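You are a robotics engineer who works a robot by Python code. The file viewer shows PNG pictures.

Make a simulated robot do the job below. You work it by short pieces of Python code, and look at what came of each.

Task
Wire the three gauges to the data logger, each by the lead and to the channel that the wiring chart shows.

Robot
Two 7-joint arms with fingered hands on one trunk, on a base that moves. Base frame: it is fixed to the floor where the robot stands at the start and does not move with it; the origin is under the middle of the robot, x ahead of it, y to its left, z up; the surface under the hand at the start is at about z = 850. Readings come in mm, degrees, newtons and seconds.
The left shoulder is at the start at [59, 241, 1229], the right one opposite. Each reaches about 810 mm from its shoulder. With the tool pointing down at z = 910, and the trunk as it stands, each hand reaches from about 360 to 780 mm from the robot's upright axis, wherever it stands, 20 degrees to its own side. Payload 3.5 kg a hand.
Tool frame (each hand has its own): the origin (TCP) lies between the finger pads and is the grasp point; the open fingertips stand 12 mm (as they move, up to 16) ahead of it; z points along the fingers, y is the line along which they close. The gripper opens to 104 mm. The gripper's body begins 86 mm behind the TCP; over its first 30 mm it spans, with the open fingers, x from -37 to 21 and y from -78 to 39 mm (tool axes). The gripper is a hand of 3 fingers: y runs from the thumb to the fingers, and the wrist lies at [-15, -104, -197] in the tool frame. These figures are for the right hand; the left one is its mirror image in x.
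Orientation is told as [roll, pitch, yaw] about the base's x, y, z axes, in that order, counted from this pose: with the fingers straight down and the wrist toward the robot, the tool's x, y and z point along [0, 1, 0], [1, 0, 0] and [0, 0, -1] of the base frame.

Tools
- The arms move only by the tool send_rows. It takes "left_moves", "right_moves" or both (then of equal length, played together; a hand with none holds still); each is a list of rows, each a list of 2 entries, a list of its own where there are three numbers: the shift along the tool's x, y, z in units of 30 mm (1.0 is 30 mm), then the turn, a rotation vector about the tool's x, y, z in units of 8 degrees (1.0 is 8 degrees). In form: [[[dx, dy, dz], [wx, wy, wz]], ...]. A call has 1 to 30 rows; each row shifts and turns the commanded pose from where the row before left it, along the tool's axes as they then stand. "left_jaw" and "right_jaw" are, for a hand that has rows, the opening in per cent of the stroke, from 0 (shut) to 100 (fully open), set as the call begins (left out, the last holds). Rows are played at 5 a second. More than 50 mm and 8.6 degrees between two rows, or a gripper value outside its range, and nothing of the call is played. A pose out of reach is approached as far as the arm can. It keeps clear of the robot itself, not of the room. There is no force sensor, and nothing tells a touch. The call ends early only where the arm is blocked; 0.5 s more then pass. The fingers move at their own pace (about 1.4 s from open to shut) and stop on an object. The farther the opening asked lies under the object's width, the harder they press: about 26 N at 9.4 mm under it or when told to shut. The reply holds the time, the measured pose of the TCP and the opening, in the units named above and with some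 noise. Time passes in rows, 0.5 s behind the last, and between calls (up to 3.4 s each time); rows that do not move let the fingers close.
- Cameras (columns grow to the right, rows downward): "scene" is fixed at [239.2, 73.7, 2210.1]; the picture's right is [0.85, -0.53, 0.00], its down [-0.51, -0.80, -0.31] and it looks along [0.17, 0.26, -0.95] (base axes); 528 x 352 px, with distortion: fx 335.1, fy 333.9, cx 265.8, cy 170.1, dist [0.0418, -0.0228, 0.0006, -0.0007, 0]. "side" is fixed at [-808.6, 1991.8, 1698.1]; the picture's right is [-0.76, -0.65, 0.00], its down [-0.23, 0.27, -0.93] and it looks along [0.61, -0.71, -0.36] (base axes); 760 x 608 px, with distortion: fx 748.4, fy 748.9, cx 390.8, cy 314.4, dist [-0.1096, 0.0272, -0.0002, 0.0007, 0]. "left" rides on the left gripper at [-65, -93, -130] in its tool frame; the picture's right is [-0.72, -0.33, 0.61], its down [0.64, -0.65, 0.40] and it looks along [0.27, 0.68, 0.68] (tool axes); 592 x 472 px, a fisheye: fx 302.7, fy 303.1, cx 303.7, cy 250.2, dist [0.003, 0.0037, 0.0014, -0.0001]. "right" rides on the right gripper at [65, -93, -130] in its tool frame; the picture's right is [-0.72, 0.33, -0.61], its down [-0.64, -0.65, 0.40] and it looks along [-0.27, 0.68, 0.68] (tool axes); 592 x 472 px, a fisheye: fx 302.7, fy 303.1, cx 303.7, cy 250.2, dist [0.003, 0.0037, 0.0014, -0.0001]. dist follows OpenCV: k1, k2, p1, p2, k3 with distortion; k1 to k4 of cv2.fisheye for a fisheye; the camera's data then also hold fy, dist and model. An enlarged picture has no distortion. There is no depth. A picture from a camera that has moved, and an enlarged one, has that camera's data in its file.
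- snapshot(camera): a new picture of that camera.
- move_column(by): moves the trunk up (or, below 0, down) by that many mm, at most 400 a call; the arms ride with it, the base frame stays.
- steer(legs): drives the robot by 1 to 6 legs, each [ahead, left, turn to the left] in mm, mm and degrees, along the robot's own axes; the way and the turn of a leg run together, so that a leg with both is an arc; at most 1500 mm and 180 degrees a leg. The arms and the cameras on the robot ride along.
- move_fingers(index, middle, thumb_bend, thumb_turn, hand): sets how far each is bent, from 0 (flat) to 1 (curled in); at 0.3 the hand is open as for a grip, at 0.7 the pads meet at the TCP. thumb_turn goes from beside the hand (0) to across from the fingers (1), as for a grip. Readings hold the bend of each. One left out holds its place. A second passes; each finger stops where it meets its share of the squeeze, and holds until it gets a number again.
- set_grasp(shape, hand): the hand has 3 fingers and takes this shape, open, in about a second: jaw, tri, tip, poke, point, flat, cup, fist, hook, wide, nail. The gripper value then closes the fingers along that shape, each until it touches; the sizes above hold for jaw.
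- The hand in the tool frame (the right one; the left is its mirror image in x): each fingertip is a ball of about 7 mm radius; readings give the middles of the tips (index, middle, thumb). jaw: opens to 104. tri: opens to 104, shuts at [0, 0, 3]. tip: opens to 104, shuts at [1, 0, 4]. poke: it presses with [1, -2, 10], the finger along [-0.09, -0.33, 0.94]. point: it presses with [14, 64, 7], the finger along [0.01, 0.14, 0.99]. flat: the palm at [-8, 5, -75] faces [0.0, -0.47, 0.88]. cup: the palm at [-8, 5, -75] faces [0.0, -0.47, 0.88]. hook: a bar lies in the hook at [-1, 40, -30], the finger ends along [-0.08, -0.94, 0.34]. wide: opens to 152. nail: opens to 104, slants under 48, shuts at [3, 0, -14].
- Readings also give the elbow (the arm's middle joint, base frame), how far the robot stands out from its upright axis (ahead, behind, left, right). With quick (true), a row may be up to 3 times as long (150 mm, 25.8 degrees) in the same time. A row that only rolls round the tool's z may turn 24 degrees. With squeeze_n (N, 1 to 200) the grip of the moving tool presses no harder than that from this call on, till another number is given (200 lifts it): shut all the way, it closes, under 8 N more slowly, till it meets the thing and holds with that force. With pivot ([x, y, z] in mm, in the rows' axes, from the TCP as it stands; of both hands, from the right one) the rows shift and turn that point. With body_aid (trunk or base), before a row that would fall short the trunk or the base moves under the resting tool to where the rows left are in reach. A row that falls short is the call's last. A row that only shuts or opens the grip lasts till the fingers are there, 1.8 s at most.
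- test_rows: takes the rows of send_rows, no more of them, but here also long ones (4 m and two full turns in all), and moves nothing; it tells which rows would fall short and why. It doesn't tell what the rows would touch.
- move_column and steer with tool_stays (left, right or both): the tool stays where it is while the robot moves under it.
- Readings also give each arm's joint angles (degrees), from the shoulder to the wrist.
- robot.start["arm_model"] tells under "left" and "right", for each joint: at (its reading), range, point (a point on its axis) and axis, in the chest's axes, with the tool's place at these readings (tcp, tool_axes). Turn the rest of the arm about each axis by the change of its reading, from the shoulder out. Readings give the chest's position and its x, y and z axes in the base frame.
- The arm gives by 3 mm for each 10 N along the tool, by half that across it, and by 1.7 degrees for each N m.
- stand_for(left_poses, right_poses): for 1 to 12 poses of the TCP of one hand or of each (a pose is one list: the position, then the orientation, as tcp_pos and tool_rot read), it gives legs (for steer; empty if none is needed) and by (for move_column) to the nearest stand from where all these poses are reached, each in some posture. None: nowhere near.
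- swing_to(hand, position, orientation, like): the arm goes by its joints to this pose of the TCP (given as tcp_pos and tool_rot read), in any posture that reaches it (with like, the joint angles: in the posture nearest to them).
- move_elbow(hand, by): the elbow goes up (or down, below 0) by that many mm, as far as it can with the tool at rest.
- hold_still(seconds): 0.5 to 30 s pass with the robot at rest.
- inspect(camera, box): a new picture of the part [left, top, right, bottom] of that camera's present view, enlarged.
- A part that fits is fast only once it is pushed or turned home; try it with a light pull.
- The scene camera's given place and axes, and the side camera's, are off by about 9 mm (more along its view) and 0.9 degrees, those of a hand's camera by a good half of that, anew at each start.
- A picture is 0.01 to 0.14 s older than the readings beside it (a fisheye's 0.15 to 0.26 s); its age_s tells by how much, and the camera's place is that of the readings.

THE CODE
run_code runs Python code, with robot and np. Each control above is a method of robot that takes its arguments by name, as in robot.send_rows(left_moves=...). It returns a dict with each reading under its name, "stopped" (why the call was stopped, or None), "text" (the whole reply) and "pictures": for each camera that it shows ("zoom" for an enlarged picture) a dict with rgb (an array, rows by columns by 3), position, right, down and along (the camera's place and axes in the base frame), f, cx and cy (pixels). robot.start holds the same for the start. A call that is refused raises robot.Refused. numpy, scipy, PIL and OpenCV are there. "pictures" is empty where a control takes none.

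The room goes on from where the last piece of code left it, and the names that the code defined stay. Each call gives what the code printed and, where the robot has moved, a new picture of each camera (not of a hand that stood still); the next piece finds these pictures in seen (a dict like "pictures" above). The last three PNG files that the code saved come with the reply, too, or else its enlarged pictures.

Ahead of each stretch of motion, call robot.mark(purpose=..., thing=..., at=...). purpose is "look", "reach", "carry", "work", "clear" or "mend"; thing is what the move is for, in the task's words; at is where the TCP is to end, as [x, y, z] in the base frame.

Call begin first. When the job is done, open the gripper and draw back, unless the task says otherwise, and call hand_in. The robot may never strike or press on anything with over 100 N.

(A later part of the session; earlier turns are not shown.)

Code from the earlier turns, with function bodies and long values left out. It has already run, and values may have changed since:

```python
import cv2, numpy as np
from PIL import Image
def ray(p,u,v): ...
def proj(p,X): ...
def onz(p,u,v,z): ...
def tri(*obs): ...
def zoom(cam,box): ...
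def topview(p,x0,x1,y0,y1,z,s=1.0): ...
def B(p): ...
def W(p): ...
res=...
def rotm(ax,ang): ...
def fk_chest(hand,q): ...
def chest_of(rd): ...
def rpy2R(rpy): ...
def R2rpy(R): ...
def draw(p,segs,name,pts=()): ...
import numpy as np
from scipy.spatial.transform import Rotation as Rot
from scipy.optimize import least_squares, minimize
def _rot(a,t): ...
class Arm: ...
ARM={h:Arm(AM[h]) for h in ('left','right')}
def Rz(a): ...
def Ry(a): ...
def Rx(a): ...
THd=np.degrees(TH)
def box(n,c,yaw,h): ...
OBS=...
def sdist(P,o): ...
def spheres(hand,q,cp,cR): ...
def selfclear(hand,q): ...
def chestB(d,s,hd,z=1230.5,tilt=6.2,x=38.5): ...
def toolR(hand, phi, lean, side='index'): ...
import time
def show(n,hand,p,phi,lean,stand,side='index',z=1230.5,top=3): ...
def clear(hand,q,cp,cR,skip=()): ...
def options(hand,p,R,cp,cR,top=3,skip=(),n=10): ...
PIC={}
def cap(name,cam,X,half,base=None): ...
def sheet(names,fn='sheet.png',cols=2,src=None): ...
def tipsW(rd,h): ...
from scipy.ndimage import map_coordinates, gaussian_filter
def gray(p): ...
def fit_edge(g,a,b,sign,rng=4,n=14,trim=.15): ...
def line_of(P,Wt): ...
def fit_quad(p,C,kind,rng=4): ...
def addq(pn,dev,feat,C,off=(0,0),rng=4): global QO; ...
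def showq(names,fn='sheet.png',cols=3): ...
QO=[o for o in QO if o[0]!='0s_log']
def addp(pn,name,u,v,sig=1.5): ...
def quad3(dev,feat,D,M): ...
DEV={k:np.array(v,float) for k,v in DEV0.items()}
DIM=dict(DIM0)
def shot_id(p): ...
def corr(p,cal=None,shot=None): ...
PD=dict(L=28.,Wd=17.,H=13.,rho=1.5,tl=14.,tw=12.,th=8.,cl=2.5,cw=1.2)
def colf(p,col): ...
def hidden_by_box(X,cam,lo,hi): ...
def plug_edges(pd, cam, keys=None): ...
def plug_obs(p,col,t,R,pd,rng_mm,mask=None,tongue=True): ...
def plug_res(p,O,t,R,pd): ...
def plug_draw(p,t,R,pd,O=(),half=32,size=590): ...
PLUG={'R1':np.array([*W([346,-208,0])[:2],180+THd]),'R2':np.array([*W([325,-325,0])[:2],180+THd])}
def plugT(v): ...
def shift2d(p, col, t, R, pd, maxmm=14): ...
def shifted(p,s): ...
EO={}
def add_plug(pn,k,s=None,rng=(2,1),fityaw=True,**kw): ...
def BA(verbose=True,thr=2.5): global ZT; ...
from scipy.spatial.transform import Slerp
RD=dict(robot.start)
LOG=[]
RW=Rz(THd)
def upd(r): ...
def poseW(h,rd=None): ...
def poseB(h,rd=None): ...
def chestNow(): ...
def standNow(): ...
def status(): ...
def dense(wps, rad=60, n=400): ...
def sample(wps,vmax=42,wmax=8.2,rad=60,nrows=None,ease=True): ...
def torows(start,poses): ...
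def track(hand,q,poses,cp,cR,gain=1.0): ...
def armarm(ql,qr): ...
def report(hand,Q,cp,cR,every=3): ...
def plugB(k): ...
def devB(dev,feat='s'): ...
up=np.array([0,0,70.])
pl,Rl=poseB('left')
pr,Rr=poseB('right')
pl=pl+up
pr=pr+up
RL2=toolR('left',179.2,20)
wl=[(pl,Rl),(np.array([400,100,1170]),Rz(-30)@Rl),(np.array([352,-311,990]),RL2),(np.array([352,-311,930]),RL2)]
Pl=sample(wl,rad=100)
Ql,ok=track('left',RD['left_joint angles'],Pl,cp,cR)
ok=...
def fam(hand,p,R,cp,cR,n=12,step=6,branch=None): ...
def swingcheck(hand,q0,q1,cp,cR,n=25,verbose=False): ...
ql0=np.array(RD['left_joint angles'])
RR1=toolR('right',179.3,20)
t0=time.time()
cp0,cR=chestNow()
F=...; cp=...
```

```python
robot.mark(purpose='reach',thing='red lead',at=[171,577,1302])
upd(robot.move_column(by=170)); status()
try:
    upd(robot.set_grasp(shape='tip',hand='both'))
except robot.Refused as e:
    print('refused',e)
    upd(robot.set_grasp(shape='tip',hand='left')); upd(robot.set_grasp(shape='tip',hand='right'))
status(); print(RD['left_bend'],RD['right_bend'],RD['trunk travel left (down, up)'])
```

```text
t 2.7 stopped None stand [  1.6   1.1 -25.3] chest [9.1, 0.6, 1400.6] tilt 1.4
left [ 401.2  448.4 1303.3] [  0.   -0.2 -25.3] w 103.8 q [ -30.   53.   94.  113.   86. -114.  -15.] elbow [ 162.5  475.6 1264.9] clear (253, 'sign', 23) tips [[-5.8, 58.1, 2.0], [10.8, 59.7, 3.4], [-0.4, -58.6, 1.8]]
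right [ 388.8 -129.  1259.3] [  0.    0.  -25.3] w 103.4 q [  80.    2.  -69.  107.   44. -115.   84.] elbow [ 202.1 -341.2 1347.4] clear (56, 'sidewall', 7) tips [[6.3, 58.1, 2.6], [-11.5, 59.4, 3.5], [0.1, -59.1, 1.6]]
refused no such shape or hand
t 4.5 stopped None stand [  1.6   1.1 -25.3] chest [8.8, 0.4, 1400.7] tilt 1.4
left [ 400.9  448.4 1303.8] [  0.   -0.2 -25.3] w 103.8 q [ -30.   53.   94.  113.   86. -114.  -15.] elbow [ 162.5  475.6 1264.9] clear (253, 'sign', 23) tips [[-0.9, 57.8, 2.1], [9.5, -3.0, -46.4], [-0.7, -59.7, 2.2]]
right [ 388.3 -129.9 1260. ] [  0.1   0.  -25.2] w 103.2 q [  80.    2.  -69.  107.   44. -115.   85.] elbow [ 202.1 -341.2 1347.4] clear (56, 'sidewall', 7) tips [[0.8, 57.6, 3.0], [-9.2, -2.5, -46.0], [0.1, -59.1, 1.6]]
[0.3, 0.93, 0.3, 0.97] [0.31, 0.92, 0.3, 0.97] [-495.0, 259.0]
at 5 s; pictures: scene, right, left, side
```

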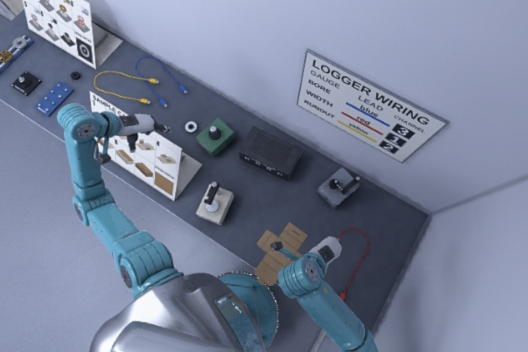

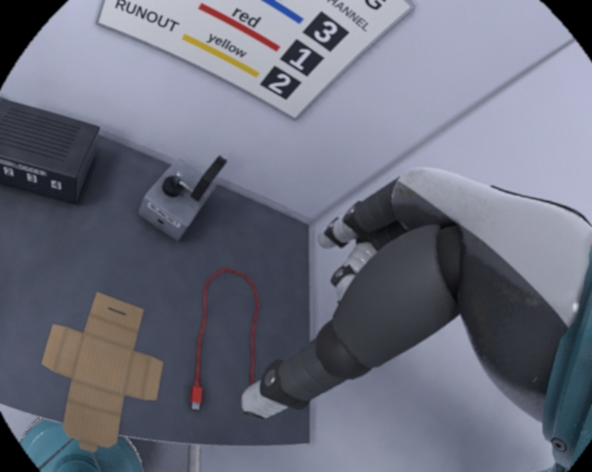

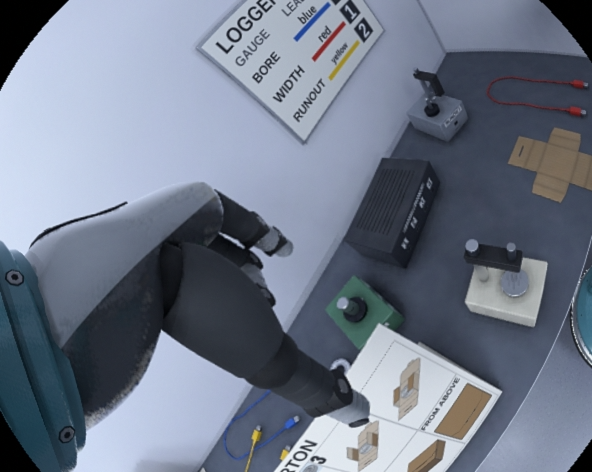

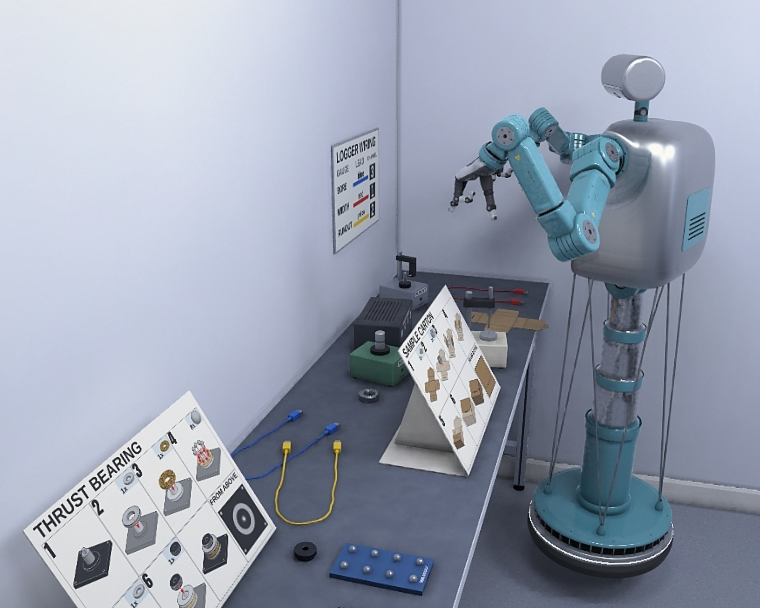

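```python
def edge_score_shift(p,quads,kinds,R_=14):
    g=gaussian_filter(gray(p),.8); gy,gx=np.gradient(g); P=[];N=[]
    for C,kd in zip(quads,kinds):
        for i in range(4):
            a,b=C[i],C[(i+1)%4]; t=(b-a)/np.linalg.norm(b-a); nn=np.array([t[1],-t[0]]); nn*=np.sign(nn@((a+b)/2-C.mean(0)))*(1 if kd=='dark' else -1)
            for s_ in np.linspace(.1,.9,10): P.append(a+(b-a)*s_); N.append(nn)
    P=np.array(P);N=np.array(N); o=np.arange(-R_,R_+.1,1.); dx,dy=np.meshgrid(o,o)
    X=P[:,0,None,None]+dx; Y=P[:,1,None,None]+dy
    sc_=np.clip(map_coordinates(gx,[Y,X],order=1)*N[:,0,None,None]+map_coordinates(gy,[Y,X],order=1)*N[:,1,None,None],-15,15).mean(0)
    i=np.unravel_index(sc_.argmax(),sc_.shape); return np.array([dx[i],dy[i]]),sc_[i]
def fit_feats(pn,dev,feats,R_=14):
    global QO
    p=corr(PIC[pn]); H_,W_=p['rgb'].shape[:2]
    Qs={f:proj(p,quad3(dev,f,DEV,DIM)) for f in feats}
    Qs={f:C for f,C in Qs.items() if (C>5).all() and (C<np.array([W_,H_])-5).all()}
    if not Qs: return None
    kd=lambda f:'dark' if f[0]=='s' else 'light'
    s,sc_=edge_score_shift(p,list(Qs.values()),[kd(f) for f in Qs],R_); out=[]
    for f,C in Qs.items():
        try: F=fit_quad(p,C+s,kd(f),3)
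        except Exception: out.append((f,'fail')); continue
        e=F-C; dev_=np.abs(e-e.mean(0)).max(); ok=dev_<max(3,.06*np.ptp(C,axis=0).max())
        QO=[o for o in QO if o[:3]!=(pn,dev,f)]+([(pn,dev,f,F)] if ok else []); out.append((f,np.round(e.mean(0),1).tolist(),round(dev_,1),'' if ok else 'REJ'))
    print(pn,'shift',s,'score',round(sc_,1),'px/mm',round(p['f']/((quad3(dev,feats[0],DEV,DIM)[0]-p['position'])@p['along']),1),out)
LF=['s1','s2','s3','s4','l1','l2','l3','l4']
def snap(cam):
    p=robot.snapshot(camera=cam)['pictures'][cam]; p['cam']=cam; return p
def capc(name,cam,X,half):
    p=corr(snap(cam)); z=cap(name,cam,X,half,p); return z
def featc(dev,f='s'): return quad3(dev,f,DEV,DIM).mean(0)+[0,0,12]
capc('1r_run','right',featc('run'),55); capc('1r_log','right',featc('log','s3'),75)
capc('1l_log','left',(featc('log','s2')+featc('log','s3'))/2,80); capc('1l_run','left',featc('run'),70); capc('1l_bore','left',featc('bore'),60)
capc('1l_width','left',W([370,280,930]),130); capc('1r_R1','right',plugT(PLUG['R1'])[0],45); capc('1l_red','left',W([340,-260,858]),90)
capc('1l_Y1','left',plugT(PLUG['Y1'])[0],50); capc('1l_B2','left',plugT(PLUG['B2'])[0],50)
fit_feats('1r_run','run',['s','lab']); fit_feats('1r_log','log',LF); fit_feats('1l_log','log',LF); fit_feats('1l_run','run',['s','lab']); fit_feats('1l_bore','bore',['s','lab'])
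for pn,k in[('1r_R1','R1'),('1l_red','R1'),('1l_red','R2'),('1l_Y1','Y1'),('1l_B2','B2')]: print(pn,k,add_plug(pn,k))
showq(['1r_run','1r_log','1l_log','1l_run','1l_bore','1l_width'],'a.png')
BA()
sheet([plug_draw(corr(PIC[n]),*plugT(PLUG[k]),PD,EO[(n,k)],size=440) for (n,k) in EO if n[0]=='1'],'b.png',3)
```

```text
1r_run shift [9. 5.] score 15.0 px/mm 4.2 [('s', [8.5, 5.8], np.float64(0.2), ''), ('lab', [8.8, 5.7], np.float64(0.6), '')]
1r_log shift [6. 5.] score 12.4 px/mm 2.8 [('s2', [7.6, 6.1], np.float64(1.1), ''), ('s3', [6.3, 5.1], np.float64(0.9), ''), ('s4', [5.2, 4.3], np.float64(0.9), ''), ('l2', [8.4, 6.4], np.float64(0.5), ''), ('l3', [6.7, 5.2], np.float64(0.5), ''), ('l4', [5.5, 4.3], np.float64(0.5), '')]
1l_log shift [-1. -4.] score 14.7 px/mm 3.3 [('s1', [-0.5, -4.5], np.float64(0.3), ''), ('s2', [-0.7, -4.5], np.float64(0.4), ''), ('s3', [-0.8, -4.5], np.float64(0.4), ''), ('s4', [-1.0, -4.6], np.float64(0.5), ''), ('l1', [-1.0, -4.5], np.float64(0.2), ''), ('l2', [-1.2, -4.4], np.float64(0.1), ''), ('l3', [-1.4, -4.4], np.float64(0.2), ''), ('l4', [-1.6, -4.4], np.float64(0.1), '')]
1l_run shift [-2. -5.] score 15.0 px/mm 3.2 [('s', [-2.0, -4.6], np.float64(0.3), ''), ('lab', [-2.5, -4.5], np.float64(0.1), '')]
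1l_bore shift [  0. -10.] score 2.2 px/mm 3.9 [('s', [1.0, -11.5], np.float64(4.7), 'REJ'), ('lab', [-0.9, -9.4], np.float64(2.6), '')]
1r_R1 R1 [12.   3.3  0.5]
1l_red R1 [-2.5 -2.8  0.2]
1l_red R2 [-2.6 -2.7  0.2]
1l_Y1 Y1 [ 2.1 -8.2 -0.7]
1l_B2 B2 [-4.3 -3.3  0.7]
left [ 0.01 -0.09 -3.62  0.4  -0.41  0.2 ] +- [0.71 0.69 0.95 0.08 0.07 0.07]
right [-0.81  3.42  2.82  0.08 -0.53 -0.11] +- [0.77 0.75 1.04 0.11 0.08 0.08]
scene [ 9.1   4.88  0.42  0.1  -0.05  0.45] +- [2.91 2.57 2.01 0.11 0.12 0.09]
side [ -2.87   3.79 -10.46   0.4   -0.13   0.02] +- [2.86 1.24 3.42 0.03 0.08 0.05]
bore [311.38 658.47 883.96  11.98] +- [0.83 0.68 0.91 0.37]
log [471.25 449.16 884.28  30.59] +- [0.9  0.57 0.93 0.1 ]
run [616.43 202.22 884.47   8.03] +- [1.17 0.67 0.95 0.15]
width [170.   383.   884.47  35.  ] +- [100. 100.   1. 100.]
B1 [373.7  966.02 -83.28] +- [1.15 1.12 0.41]
B2 [264.25 953.24 -83.15] +- [1.09 1.05 0.26]
R1 [390.03 -41.46 204.75] +- [1.13 0.84 0.21]
R2 [ 435.97 -141.32  204.51] +- [1.27 0.99 0.39]
Y1 [ 286.13 1078.29  -46.93] +- [1.24 1.24 0.27]
Y2 [ 204.15 1005.22  -47.7 ] +- [1.14 1.12 0.31]
{'pitch': 50.04, 'sw': 12.79, 'sh': 8.68, 'lw': 18.18, 'lh': 19.29, 'lz': 24.16, 'runw': 72.02, 'borew': 49.22, 'widthw': 58.0, 'gh': 15.04, 'gz': 25.11, 'L': 27.76, 'Wd': 15.87, 'H': 13.66, 'rho': 1.35, 'tl': 13.25, 'tw': 11.95, 'th': 7.7, 'cl': 2.05, 'cw': 1.27} ZT 852.67 [0.94] it 5
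shot max [0.36 0.22 0.24 0.04 0.06 0.07]
large res: []
at 5 s; pictures: a.png, b.png
```

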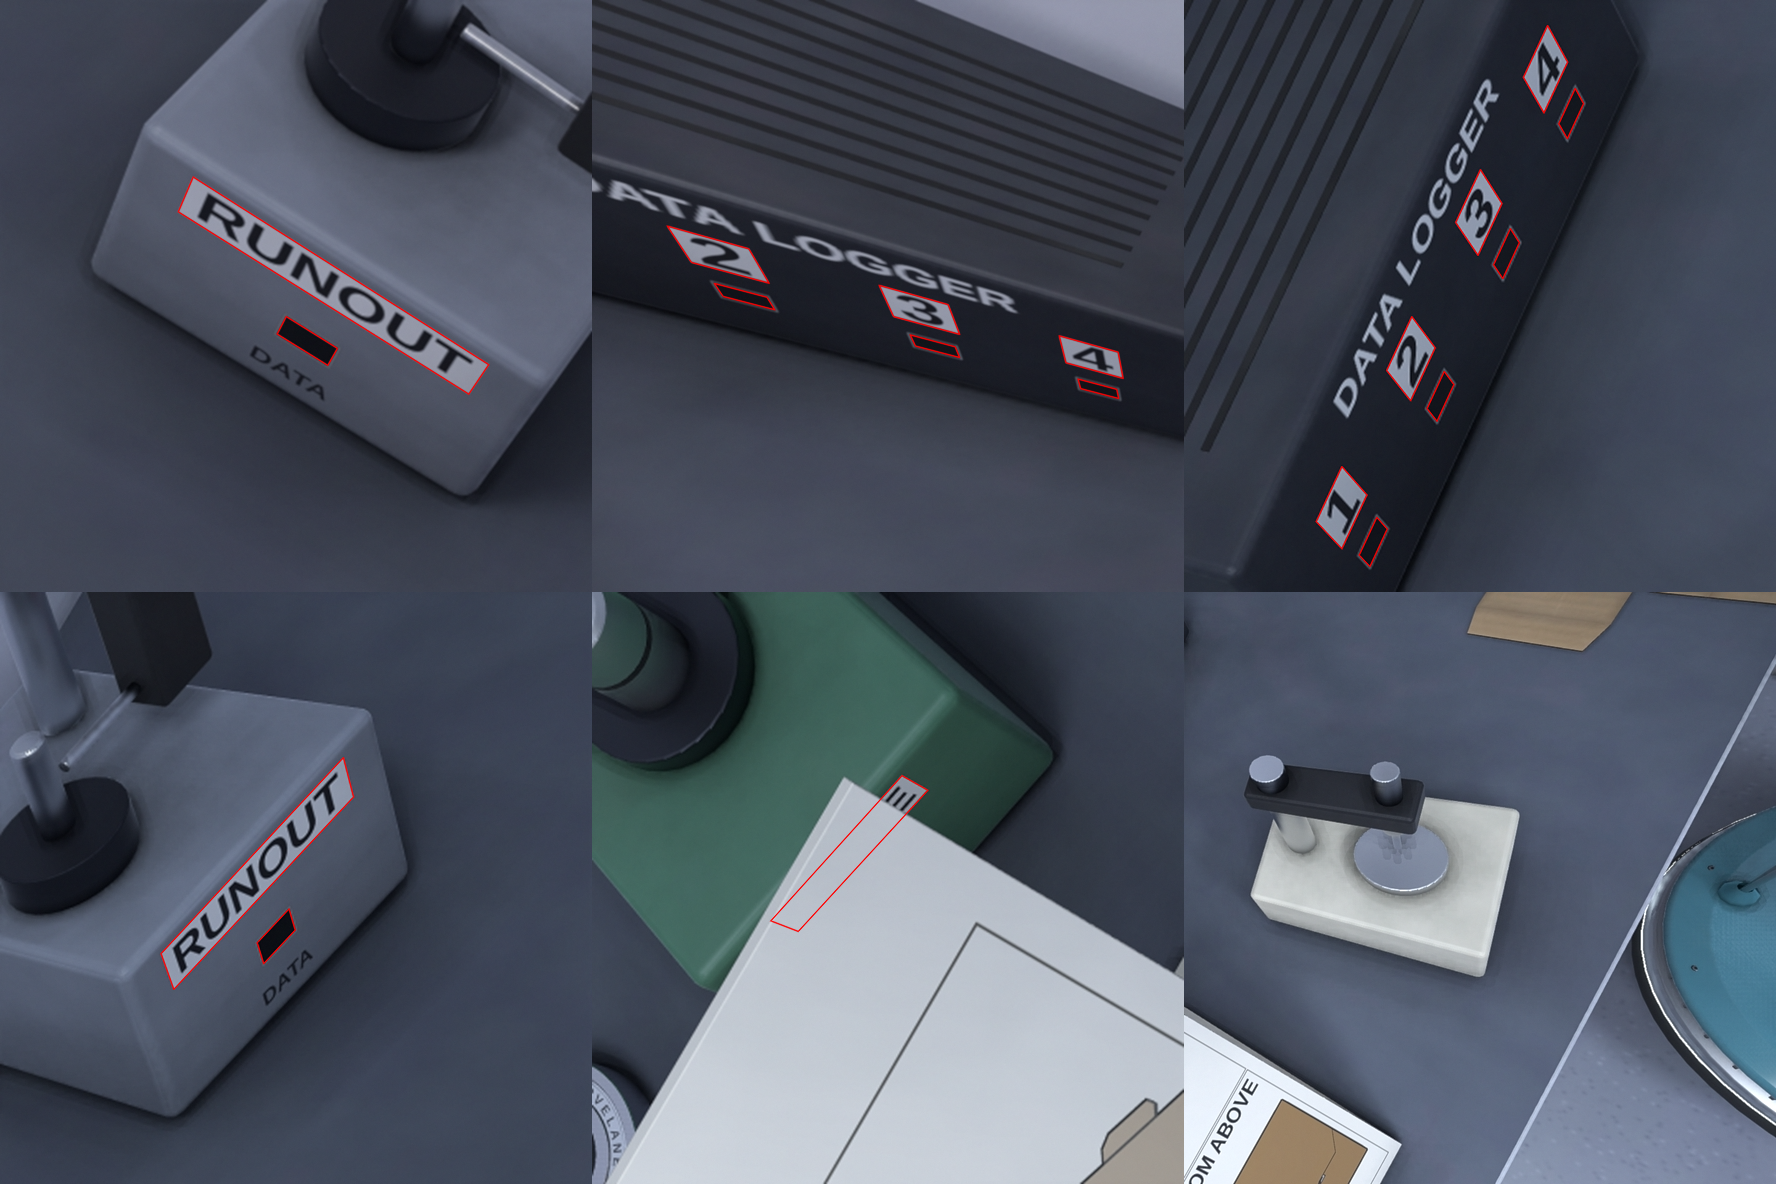

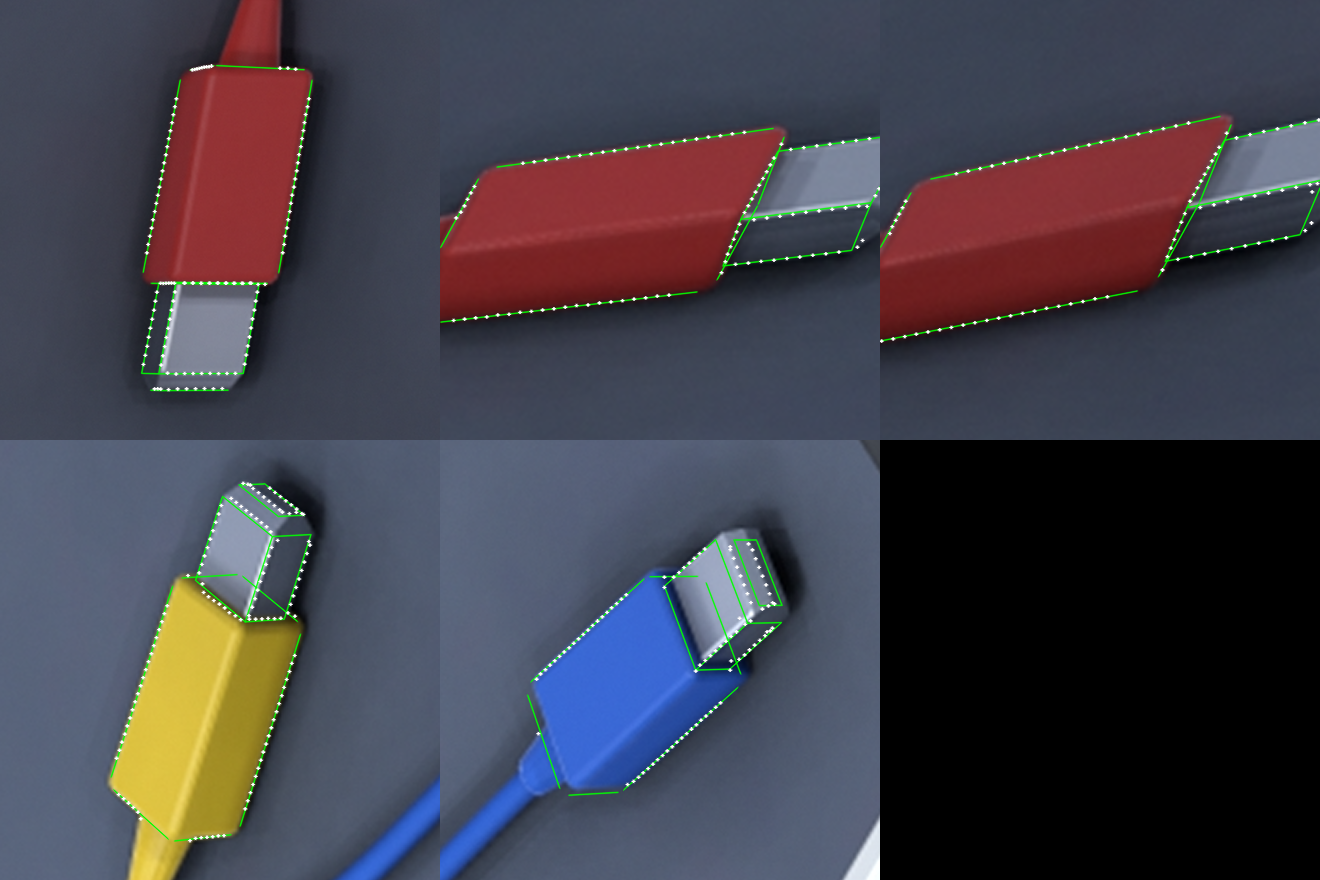

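```python
QO=[o for o in QO if o[0]!='1l_bore']; SHOTSIG=np.array([.5,.5,.5,.1,.1,.1]); EO.pop(('1l_B2','B2'))
def chestB(d,s,hd,z=1400.):
    k=(z-1230.5)/170; x=max(38.3-30.3*k,-1); tilt=max(6.2-4.8*k,0)
    return np.array([d,s,0])+Rz(hd)@np.array([x,0,z]),Rz(hd)@Ry(tilt)
cp,cR=chestNow(); ql0=np.array(RD['left_joint angles']); qr0=np.array(RD['right_joint angles'])
t0=time.time()
for tgt in [(352,-315,1000),(352,-315,1040)]:
    best=[]
    for q in fam('left',tgt,RL2,cp,cR,branch=-1,n=6,step=8):
        if ARM['left'].margin(q)>12 and q[2]<0:
            s=swingcheck('left',ql0,q,cp,cR,13); best.append((s['cl'][0],q,s))
    best.sort(key=lambda t:-t[0])
    for b in best[:6]: print(tgt,np.round(b[1]),np.round(cR@ARM['left'].fk(b[1])[2][3]+cp),b[2])
for z in(1330,1300,1270):
    c2,R2_=chestB(*standNow(),z=z)
    for n,h,p,R in[('R2','left',(352,-315,865),RL2),('R1','right',(353,-205,865),RR1)]:
        F=fam(h,p,R,c2,R2_,branch=-1,n=4,step=15); print(z,n,np.round(F[0]) if F else None)
print(time.time()-t0)
```

```text
(352, -315, 1000) [  70.   -6. -101.   42.  119.  -41.  -30.] [ 350.   34. 1285.] {'cl': (22, 'widthpin', 10), 'self': 71, 'tip': 117, 'dev': 128, 'sink': 0, 'len': 964}
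(352, -315, 1000) [  71.   -7. -105.   42.  125.  -39.  -32.] [ 352.   31. 1292.] {'cl': (21, 'widthpin', 10), 'self': 72, 'tip': 122, 'dev': 122, 'sink': 0, 'len': 979}
(352, -315, 1000) [ 68.  -6. -96.  42. 114. -42. -29.] [ 348.   36. 1279.] {'cl': (21, 'widthpin', 10), 'self': 69, 'tip': 114, 'dev': 133, 'sink': 0, 'len': 950}
(352, -315, 1000) [  73.   -7. -110.   42.  131.  -38.  -34.] [ 353.   29. 1298.] {'cl': (20, 'widthpin', 10), 'self': 73, 'tip': 126, 'dev': 117, 'sink': 0, 'len': 996}
(352, -315, 1000) [  75.   -8. -114.   42.  137.  -36.  -36.] [ 353.   26. 1303.] {'cl': (20, 'widthpin', 10), 'self': 73, 'tip': 131, 'dev': 111, 'sink': 0, 'len': 1013}
(352, -315, 1000) [  76.   -8. -118.   42.  144.  -35.  -38.] [ 353.   23. 1309.] {'cl': (19, 'widthpin', 10), 'self': 73, 'tip': 136, 'dev': 116, 'sink': 0, 'len': 1032}
(352, -315, 1040) [  76.   -3. -103.   51.  119.  -40.  -23.] [ 370.   44. 1313.] {'cl': (38, 'widthpin', 10), 'self': 86, 'tip': 136, 'dev': 129, 'sink': 0, 'len': 960}
(352, -315, 1040) [  78.   -3. -107.   51.  125.  -38.  -24.] [ 371.   42. 1321.] {'cl': (38, 'widthpin', 10), 'self': 86, 'tip': 140, 'dev': 124, 'sink': 0, 'len': 977}
(352, -315, 1040) [  79.   -4. -111.   51.  131.  -36.  -27.] [ 371.   38. 1328.] {'cl': (38, 'widthpin', 10), 'self': 86, 'tip': 139, 'dev': 119, 'sink': 0, 'len': 995}
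(352, -315, 1040) [  81.   -5. -115.   51.  137.  -35.  -29.] [ 371.   35. 1336.] {'cl': (38, 'widthpin', 10), 'self': 86, 'tip': 137, 'dev': 114, 'sink': 0, 'len': 1015}
(352, -315, 1040) [  83.   -6. -119.   51.  143.  -34.  -32.] [ 370.   32. 1342.] {'cl': (38, 'widthpin', 10), 'self': 86, 'tip': 136, 'dev': 126, 'sink': 0, 'len': 1035}
(352, -315, 1040) [ 74.  -2. -98.  51. 113. -42. -21.] [ 369.   47. 1305.] {'cl': (38, 'widthpin', 10), 'self': 85, 'tip': 132, 'dev': 133, 'sink': 0, 'len': 944}
1330 R2 [ 62. -15. -94.  21. 120. -43. -46.]
1330 R1 [  74.  -22.  147.   26. -116.  -80. -114.]
1300 R2 [  69.   -7. -103.   42.  120.  -37.  -32.]
1300 R1 [  45.  -21.   15.   44.    5. -111.  -98.]
1270 R2 [  77.   -3. -109.   53.  122.  -33.  -24.]
1270 R1 [  43.  -12.  -11.   55.   35. -115.  -83.]
2.8336191177368164
at 5 s; pictures: none, as the robot has not moved
```

```python
t0=time.time()
F=fam('left',(352,-315,1060),RL2,cp,cR,branch=-1,n=6,step=5); qL=min(F,key=lambda q:abs(q[2]+100)); print(np.round(qL),swingcheck('left',ql0,qL,cp,cR,25,True))
c2,R2_=chestB(*standNow(),z=1280)
QLs=list(np.linspace(ql0,qL,9)[4:])
q=qL
for z in(940,900,865):
    q,ok=ARM['left'].ik(R2_.T@(np.array([352,-315,z])-c2),R2_.T@RL2,q); QLs.append(q); print(z,ok,np.round(q))
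qR1=min(fam('right',(353,-205,940),RR1,c2,R2_,branch=-1,n=6),key=lambda q:abs(q[2]+40)); print('R1pre',np.round(qR1),clear('right',qR1,c2,R2_),selfclear('right',qR1))
res=[]
for d_ in(130,170,210):
  for s_ in(-130,-200):
    for z_ in(1100,1170):
      for ph,ln in((180,10),(150,10),(120,0)):
        R=toolR('right',ph,ln)
        for q in fam('right',(d_,s_,z_),R,cp,cR,branch=-1,n=2,step=14):
            if ARM['right'].margin(q)<8 or selfclear('right',q)<45: continue
            c=clear('right',q,cp,cR)
            if c[0]<35: continue
            aa=min(armarm(a,q) for a in QLs)
            if aa<45: continue
            res.append((np.abs(q-qr0).sum()+np.abs(q-qR1).sum(),(d_,s_,z_,ph,ln),q,c,round(aa)))
res.sort(key=lambda t:t[0])
for r_ in res[:12]: print(round(r_[0]),r_[1],np.round(r_[2]),r_[3],r_[4],swingcheck('right',qr0,r_[2],cp,cR,9))
print(time.time()-t0)
```

```text
[[ 401.  449. 1303.]
 [ 451.  370. 1226.]
 [ 490.  251. 1173.]
 [ 505.  105. 1153.]
 [ 482.  -45. 1157.]
 [ 425. -174. 1164.]
 [ 356. -262. 1150.]
 [ 318. -306. 1107.]
 [ 352. -315. 1060.]]
[  77.   -1. -100.   55.  115.  -41.  -19.] {'cl': (42, 'widthpin', 10), 'self': 91, 'tip': 132, 'dev': 132, 'sink': 0, 'len': 951}
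940 True [  82.    1. -103.   64.  112.  -38.  -11.]
900 True [  77.   -1. -102.   57.  112.  -37.  -17.]
865 True [  71.   -3. -101.   50.  113.  -37.  -24.]
Traceback (most recent call last):
  File "code25", line 8, in <module>
    qR1=min(fam('right',(353,-205,940),RR1,c2,R2_,branch=-1,n=6),key=lambda q:abs(q[2]+40)); print('R1pre',np.round(qR1),clear('right',qR1,c2,R2_),selfclear('right',qR1))
ValueError: min() iterable argument is empty
at 5 s; pictures: none, as the robot has not moved
```

```python
def fam(hand,p,R,cp,cR,seed=None,n=8,step=6,branch=None):
    A=ARM[hand]; pc,Rc=cR.T@(np.array(p,float)-cp),cR.T@R; out=[]; rng=np.random.default_rng(1)
    seeds=[np.array(seed,float)] if seed is not None else []
    base=np.array([55,15,-60,70,0,0,0.])
    for k in range(n):
        q=base+rng.normal(size=7)*[20,15,30,15,0,0,0]; q[4]=rng.uniform(-140,140); q[5]=(branch or rng.choice([-1,1]))*rng.uniform(30,100); q[6]=rng.uniform(-150,150); seeds.append(np.clip(q,A.lo,A.hi))
    for q in seeds:
        q,ok=A.ik(pc,Rc,q,40)
        if not ok or (branch and np.sign(q[5])!=branch) or any(np.abs(q-o).max()<step*1.5 for o in out): continue
        out.append(q)
        for sg in(1,-1):
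            qq=q.copy(); prev=None
            for i in range(60):
                v=np.linalg.svd(A.jac(qq)[2])[2][-1]
                v=v*sg*np.sign(v[np.abs(v).argmax()]) if prev is None else v*np.sign(v@prev)
                prev=v; qn=qq+v*step
                if (qn<A.lo).any() or (qn>A.hi).any(): break
                qq,ok=A.ik(pc,Rc,qn,10)
                if not ok: break
                out.append(qq)
    return [q for q in out if branch is None or np.sign(q[5])==branch]
t0=time.time()
qR1=min(fam('right',(353,-205,940),RR1,c2,R2_,seed=[52,5,-43,67,75,-106,-61],branch=-1,n=0),key=lambda q:abs(q[2]+43)); print('R1pre',np.round(qR1),clear('right',qR1,c2,R2_),selfclear('right',qR1))
res=[]
for d_ in(130,170,210):
  for s_ in(-130,-200):
    for z_ in(1100,1170):
      for ph,ln in((180,10),(150,10),(120,0)):
        R=toolR('right',ph,ln)
        for q in fam('right',(d_,s_,z_),R,cp,cR,seed=[50,15,-50,100,80,-90,-40+(180-ph)],branch=-1,n=1,step=12):
            if ARM['right'].margin(q)<8 or selfclear('right',q)<45: continue
            c=clear('right',q,cp,cR)
            if c[0]<35: continue
            aa=min(armarm(a,q) for a in QLs)
            if aa<45: continue
            res.append((np.abs(q-qr0).sum()+np.abs(q-qR1).sum(),(d_,s_,z_,ph,ln),q,c,round(aa)))
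res.sort(key=lambda t:t[0])
for r_ in res[:12]: print(round(r_[0]),r_[1],np.round(r_[2]),r_[3],r_[4],swingcheck('right',qr0,r_[2],cp,cR,9))
print(time.time()-t0)
```

```text
R1pre [  53.    5.  -42.   65.   76. -107.  -62.] (45, 'sidewall', 7) 85.37305480951994
1.9056332111358643
at 5 s; pictures: none, as the robot has not moved
```

```python
t0=time.time()
A=ARM['right']
LS=[]
for a in QLs:
    C,r=spheres('left',a,np.zeros(3),np.eye(3)); p,R,_,_=ARM['left'].fk(a)
    LS.append((np.vstack([C,p+R@[0,55,0],p+R@[0,-55,0]]),np.r_[r,15,15]))
LC=np.vstack([l[0] for l in LS]); Lr=np.concatenate([l[1] for l in LS])
def terms(q):
    C,r=spheres('right',q,np.zeros(3),np.eye(3)); p,R,_,_=A.fk(q); C=np.vstack([C,p+R@[0,55,0],p+R@[0,-55,0]]); r=np.r_[r,15,15]
    aa=(np.linalg.norm(C[:,None]-LC[None],axis=2)-r[:,None]-Lr[None]).min()
    ob=min((sdist(C@cR_.T+cp_,o)-r).min() for cp_,cR_ in((cp,cR),(c2,R2_)) for o in OBS if o[0] in('sidewall','bench'))
    sf=(sdist(C[4:],box('t',[-10,0,-130],0,[140,150,220]))-r[4:]).min()
    return aa,ob,sf,A.margin(q)
def cost(q):
    aa,ob,sf,m=terms(q)
    return np.linalg.norm(q-qr0)+np.linalg.norm(q-qR1)+3*(max(0,70-aa)+max(0,45-ob)+max(0,50-sf)+3*max(0,10-m))
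for s_ in ([40,10,-45,120,70,-90,0],[20,15,-20,120,70,-90,-40],[70,15,-60,130,70,-90,40],[100,0,-40,110,70,-100,0]):
    s=minimize(cost,s_,method='Nelder-Mead',options=dict(maxfev=1200,initial_simplex=np.vstack([s_,np.array(s_)+15*np.eye(7)])))
    p,R,_,_=A.fk(s.x); print(round(s.fun),np.round(s.x),np.round(terms(s.x)),np.round(cR@p+cp),R2rpy(cR@R),swingcheck('right',qr0,s.x,cp,cR,9))
print(time.time()-t0,np.linalg.norm(qr0-qR1))
```

```text
181 [  54.    6.  -53.  119.   82. -105.    7.] [70. 45. 52. 10.] [ 215.  -70. 1209.] [16.4  9.5 73.8] {'cl': (48, 'sidewall', 7), 'self': 52, 'tip': 325, 'dev': 17, 'sink': 1, 'len': 194}
180 [  50.    5.  -59.  119.   67. -105.   -7.] [70. 55. 50. 10.] [ 239.  -74. 1155.] [ 4.1 13.2 77.6] {'cl': (53, 'sidewall', 7), 'self': 50, 'tip': 306, 'dev': 10, 'sink': 0, 'len': 192}
183 [  49.    6.  -46.  114.   84. -105.  -16.] [70. 45. 82. 10.] [ 240.  -87. 1201.] [11.9  0.3 84.9] {'cl': (47, 'sidewall', 7), 'self': 82, 'tip': 325, 'dev': 13, 'sink': 0, 'len': 168}
168 [  88.   -0.  -44.   91.   55. -105.   19.] [ 70.  45. 103.  10.] [ 431. -150. 1405.] [-9.1 -2.1 23.6] {'cl': (53, 'sidewall', 7), 'self': 103, 'tip': 305, 'dev': 4, 'sink': 0, 'len': 154}
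6.562753915786743 160.2370176160641
at 5 s; pictures: none, as the robot has not moved
```

```python
def swing(hand,p,R,like):
    r=robot.swing_to(hand=hand,position=[float(v) for v in W(p)],orientation=[float(v) for v in R2rpy(RW@R)],like=[float(v) for v in like]); upd(r); return r
def mark(purpose,thing,pB): robot.mark(purpose=purpose,thing=thing,at=[round(float(v)) for v in W(pB)])
qW=np.array([49,6,-46,114,84,-105,-16.]); p,R,_,_=ARM['right'].fk(qW); pW=cR@p+cp; RWt=cR@R
mark('reach','red lead',pW)
r=swing('right',pW,RWt,qW); status()
```

```text
t 6.8 stopped None stand [  1.6   1.1 -25.3] chest [8.8, 0.3, 1400.5] tilt 1.4
left [ 400.8  448.3 1303.8] [  0.   -0.2 -25.3] w 103.8 q [ -30.   53.   94.  113.   86. -114.  -15.] elbow [ 162.5  475.6 1264.9] clear (253, 'sign', 23) tips [[-0.9, 57.8, 2.1], [9.5, -3.0, -46.4], [-0.7, -59.7, 2.2]]
right [ 238.9  -83.6 1203. ] [11.6 -0.2 85.8] w 104.1 q [ 58.  14. -56. 114.  91. -92. -16.] elbow [ 139.7 -381.1 1251.8] clear (11, 'sidewall', 7) tips [[-0.1, 58.0, 1.7], [-9.2, -3.1, -47.6], [-0.4, -60.6, 2.3]]
at 7 s; pictures: scene, right, side
```

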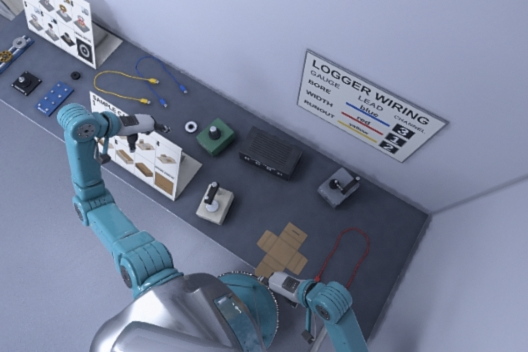

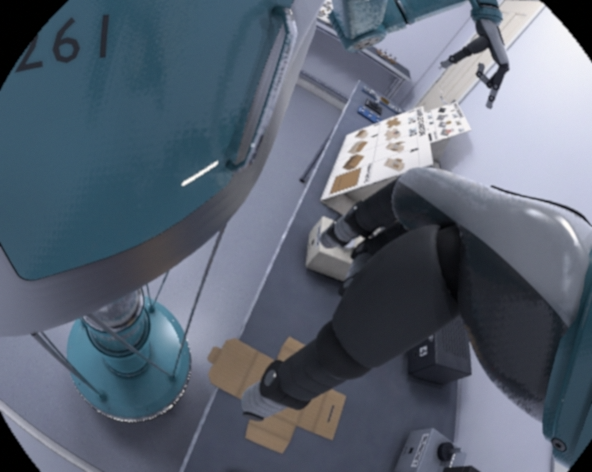

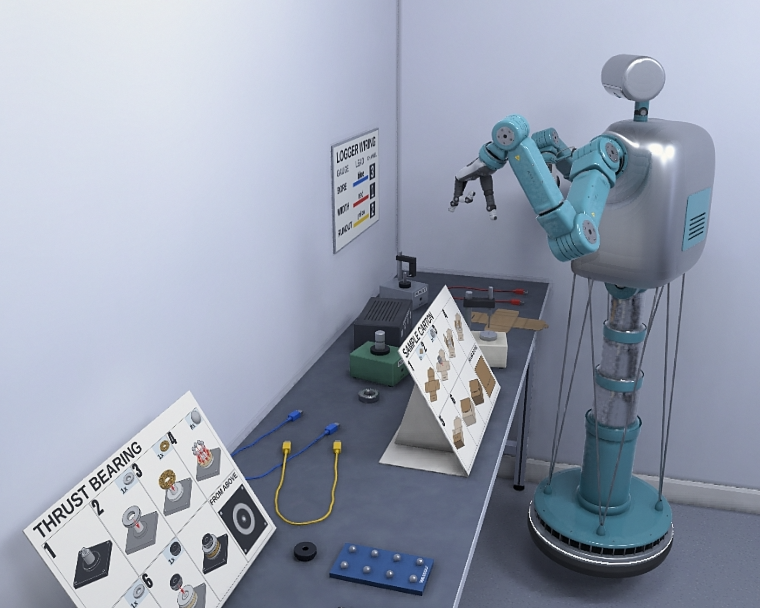

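```python
print(r['text'])
capc('2c_wall','scene',W([560,-455,850]),330); capc('2s_wall','side',W([300,-455,850]),220); capc('2s_floor','side',W([100,-455,50]),450)
capc('2r_width','right',featc('width'),70); capc('2c_red','scene',W([340,-260,858]),110)
sheet(['2c_wall','2c_red','2s_wall','2s_floor'],'a.png'); sheet(['2r_width'],'b.png',1)
```

```text
time: 6.8
left_tcp_pos: [170.8, 576.6, 1303.8]
left_tool_rot: [0.0, -0.2, 0.0]
left_gripper_width: 103.8
left_shape: tip
left_bend: [0.3, 0.93, 0.3, 0.97]
left_fingertips: [[-0.9, 57.8, 2.1], [9.5, -3.0, -46.4], [-0.7, -59.7, 2.2]]
left_joint angles: [-30.1, 52.9, 93.9, 113.4, 86.1, -114.3, -15.0]
left_elbow: [-56.3, 499.4, 1264.9]
right_tcp_pos: [251.7, 26.5, 1203.0]
right_tool_rot: [11.6, -0.2, 111.1]
right_gripper_width: 104.1
right_shape: tip
right_bend: [0.3, 0.93, 0.3, 0.97]
right_fingertips: [[-0.1, 58.0, 1.7], [-9.2, -3.1, -47.6], [-0.4, -60.6, 2.3]]
right_joint angles: [58.3, 13.5, -56.3, 114.1, 91.2, -92.2, -15.7]
right_elbow: [289.2, -284.8, 1251.8]
trunk travel left (down, up): [-495.0, 259.0]
robot x, y, heading: [1.0, 1.7, -0.0]
stands out: [389.0, 240.0, 635.0, 355.0]
chest position: [8.8, 0.3, 1400.5]
chest axes: [[0.9997, 0.0, -0.024], [0.0, 1.0, 0.0001], [0.024, -0.0001, 0.9997]]
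at 7 s; pictures: a.png, b.png
```

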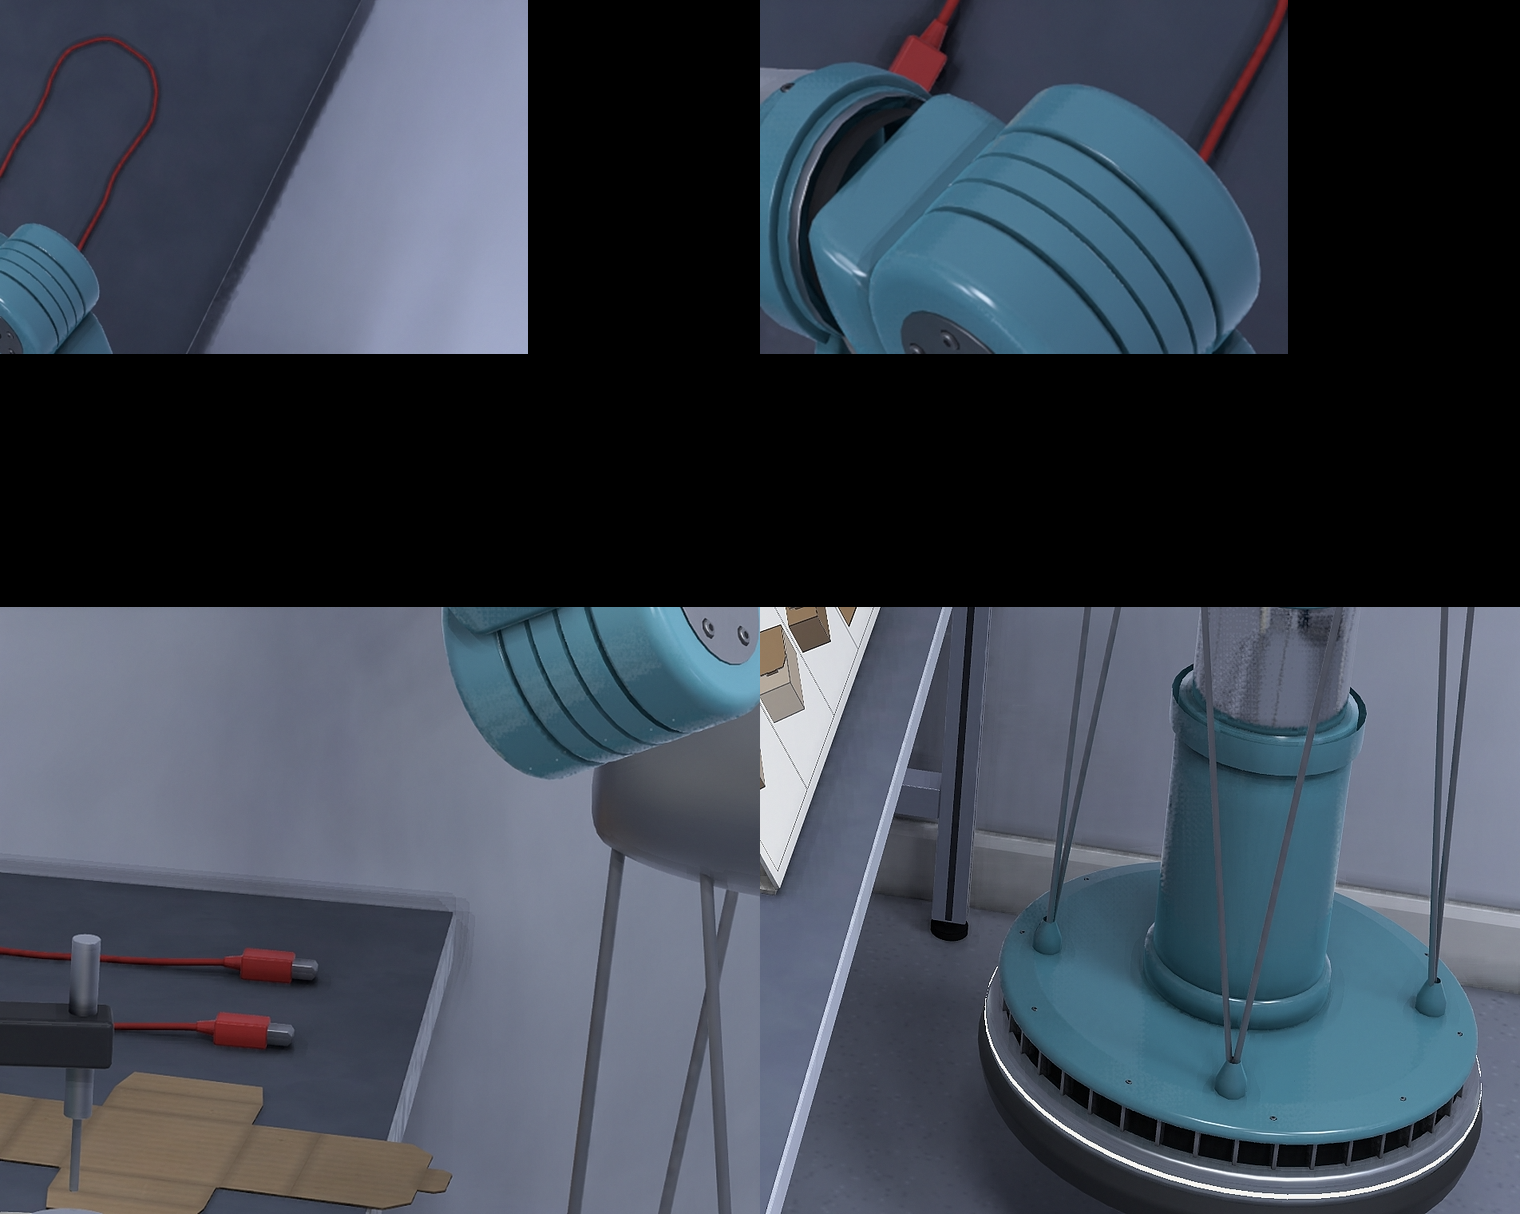

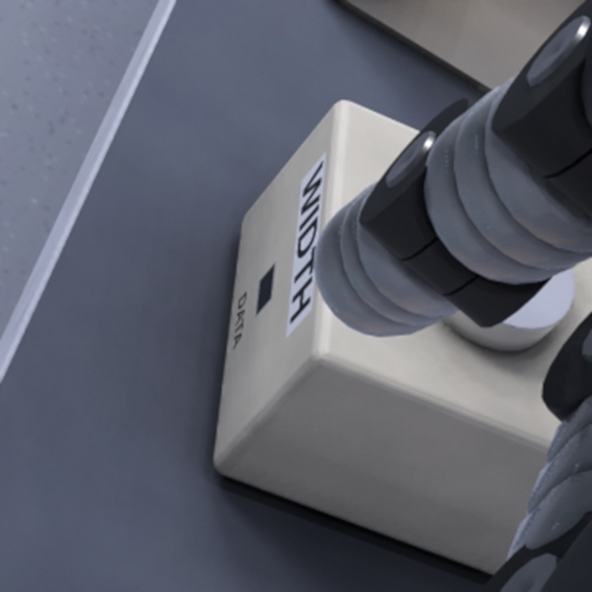

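```python
c=corr(PIC['2c_wall']); print('bench end',B(onz(c,360,2,852)),B(onz(c,188,350,852)),'dark strip',B(onz(c,374,2,852)),B(onz(c,207,350,852)))
c=corr(PIC['2s_wall']); print('bench corner',B(onz(c,455,305,852)),B(onz(c,0,268,852)))
c=corr(PIC['2s_floor']); print('skirting foot',B(onz(c,120,291,0)),B(onz(c,750,385,0)),'leg',B(onz(c,190,326,0)))
addq('2r_width','width','s',[(261,281),(274,264),(270,297),(256,315)][::-1][2:]+[(261,281),(274,264),(270,297),(256,315)][::-1][:2],rng=2.5)
print(QO[-1][3])
print(proj(corr(PIC['2r_width']),quad3('width','s',DEV,DIM)))
print(proj(corr(PIC['0c_cream']),quad3('width','s',DEV,DIM)),proj(corr(PIC['0c_cream']),quad3('width','lab',DEV,DIM)))
im=cv2.resize(PIC['0c_cream']['rgb'][220:330,140:320],None,fx=6,fy=6,interpolation=cv2.INTER_CUBIC); Image.fromarray(im).save('a.png')
```

```text
bench end [ 795.5 -464.8  852. ] [ 356.2 -460.9  852. ] dark strip [ 804.1 -478.5  852. ] [ 366.9 -477.9  852. ]
bench corner [ 256.2 -460.3  852. ] [ 520.3 -459.8  852. ]
skirting foot [ 396.9 -465.5    0. ] [-323.8 -465.7    0. ] leg [ 306.5 -413.4    0. ]
[[274.4 262.6]
 [260.  280.6]
 [255.5 315.5]
 [270.2 297.8]]
[[281.4 294.7]
 [276.9 327.6]
 [262.8 343.4]
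 [267.4 310.6]]
[[214.2 278.1]
 [232.6 285.9]
 [234.9 288.2]
 [216.6 280.5]] [[173.2 256.2]
 [258.4 292. ]
 [262.1 296.1]
 [177.8 260.7]]
at 7 s; pictures: a.png
```

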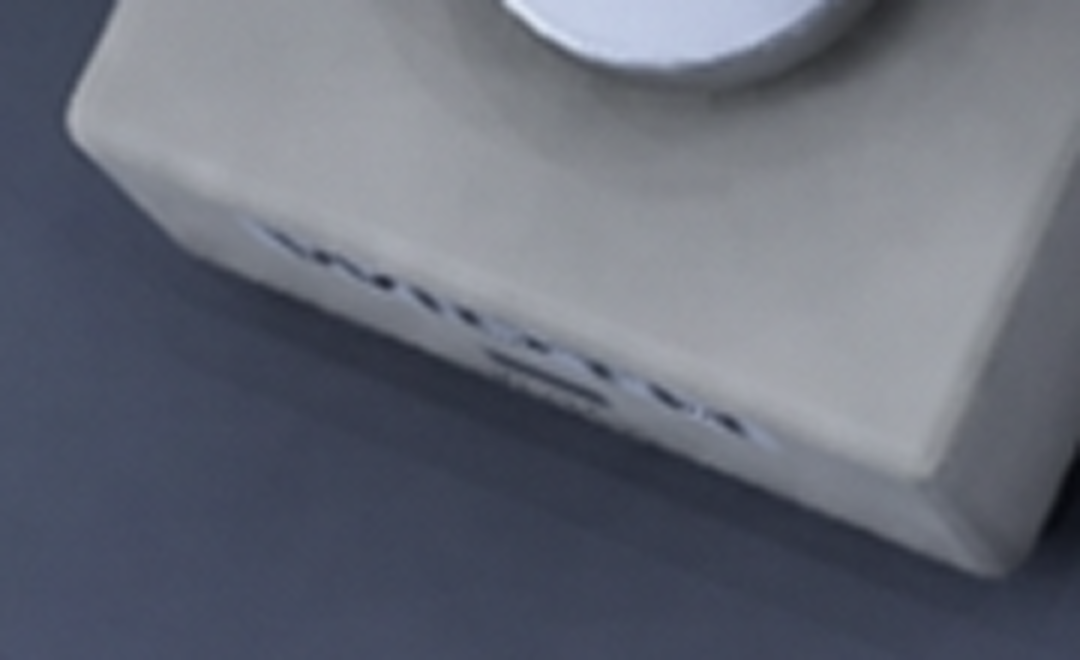

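```python
QO=[o for o in QO if o[0]!='2r_width']+[('2r_width','width','s',np.array([[274.4,262.6],[270.2,297.8],[255.5,315.5],[260,280.6]]))]
C=proj(corr(PIC['0c_cream']),quad3('width','s',DEV,DIM)); QO.append(('0c_cream','width','s',C-C.mean(0)+[230.8,282.6]))
addq('2r_width','width','lab',[(324,153),(309,313),(287,337),(303,183)],rng=2.5)
BA()
OBS=[o if o[0]!='sidewall' else box('sidewall',[0,-575,1200],0,[2000,100,1200]) for o in OBS]
qr=RD['right_joint angles']; print([round(armarm(q,qr)) for q in np.linspace(ql0,qL,9)],[round(armarm(q,qr)) for q in QLs[-3:]])
```

```text
left [-0.91  1.05 -4.18  0.55 -0.24  0.35] +- [0.74 0.71 0.97 0.1  0.09 0.08]
right [-0.58  4.11  0.35 -0.34 -0.46 -0.03] +- [0.75 0.78 0.93 0.1  0.09 0.09]
scene [ 2.95  4.11 -0.29  0.    0.14  0.71] +- [2.95 2.58 1.93 0.1  0.12 0.08]
side [-8.82  1.64 -9.29  0.36  0.09  0.08] +- [2.64 1.48 3.36 0.04 0.07 0.05]
bore [309.76 658.33 885.32  12.65] +- [1.02 1.09 0.98 1.59]
log [469.15 448.2  885.32  30.33] +- [0.8  0.55 0.93 0.09]
run [613.11 200.84 885.43   7.8 ] +- [0.94 0.62 0.95 0.15]
width [170.79 381.85 885.5   36.48] +- [0.77 0.69 0.98 0.38]
B1 [374.27 964.3  -83.51] +- [1.16 1.14 0.41]
B2 [264.95 951.6  -83.62] +- [1.11 1.09 0.39]
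R1 [386.14 -42.1  204.6 ] +- [0.83 0.76 0.21]
R2 [ 431.71 -142.3   204.42] +- [0.94 0.91 0.39]
Y1 [ 287.16 1076.94  -47.23] +- [1.25 1.26 0.27]
Y2 [ 205.11 1004.03  -47.92] +- [1.16 1.16 0.3 ]
{'pitch': 49.98, 'sw': 12.8, 'sh': 8.7, 'lw': 18.16, 'lh': 19.27, 'lz': 24.12, 'runw': 71.94, 'borew': 48.0, 'widthw': 60.1, 'gh': 15.1, 'gz': 25.1, 'L': 27.77, 'Wd': 15.88, 'H': 13.67, 'rho': 1.37, 'tl': 13.3, 'tw': 11.96, 'th': 7.69, 'cl': 2.09, 'cw': 1.3} ZT 853.48 [0.91] it 3
shot max [0.45 0.63 0.19 0.28 0.12 0.09]
large res: [(('0s3', 'tip0l1'), 1.1)]
[248, 248, 248, 243, 197, 147, 90, 79, 84] [79, 80, 73]
at 7 s; pictures: none, as the robot has not moved
```

```python
mark('reach','red lead',(352,-315,1060))
r=swing('left',(352,-315,1060),RL2,qL); status()
p=snap('right'); print(p['position'],PIC['2r_width']['position'],p['age_s'])
capc('3r_width','right',featc('width'),70); fit_feats('3r_width','width',['s','lab']); fit_feats('2r_width','width',['s','lab'])
```

```text
t 12.1 stopped None stand [  1.6   1.1 -25.3] chest [9.5, -0.2, 1401.9] tilt 1.4
left [ 352.5 -315.9 1060.2] [-19.9   0.1 -90.8] w 103.8 q [ 74.  -1. -95.  54. 110. -44. -17.] elbow [ 376.    50.4 1310.5] clear (129, 'sidewall', 23) tips [[-0.2, 58.4, 2.8], [9.5, -3.0, -46.4], [-0.7, -59.7, 2.2]]
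right [ 238.7  -83.6 1202.8] [11.8 -0.2 85.8] w 104.1 q [ 58.  14. -56. 114.  91. -92. -16.] elbow [ 136.2 -382.6 1251.7] clear (30, 'sidewall', 7) tips [[-0.1, 58.0, 1.7], [-9.2, -3.1, -47.6], [-0.4, -60.6, 2.3]]
[ 249.2  -74.3 1342.7] [ 249.5  -74.4 1342.6] 0.219
3r_width shift [-2. 12.] score 4.8 px/mm 3.4 [('s', [-4.0, 23.4], np.float64(10.3), 'REJ'), ('lab', [-2.1, 9.8], np.float64(13.7), 'REJ')]
2r_width shift [0. 0.] score 11.2 px/mm 3.4 [('s', [0.1, -0.3], np.float64(2.1), ''), ('lab', [-0.2, -0.2], np.float64(0.9), '')]
at 12 s; pictures: scene, left, side, 087_zoom.png
```

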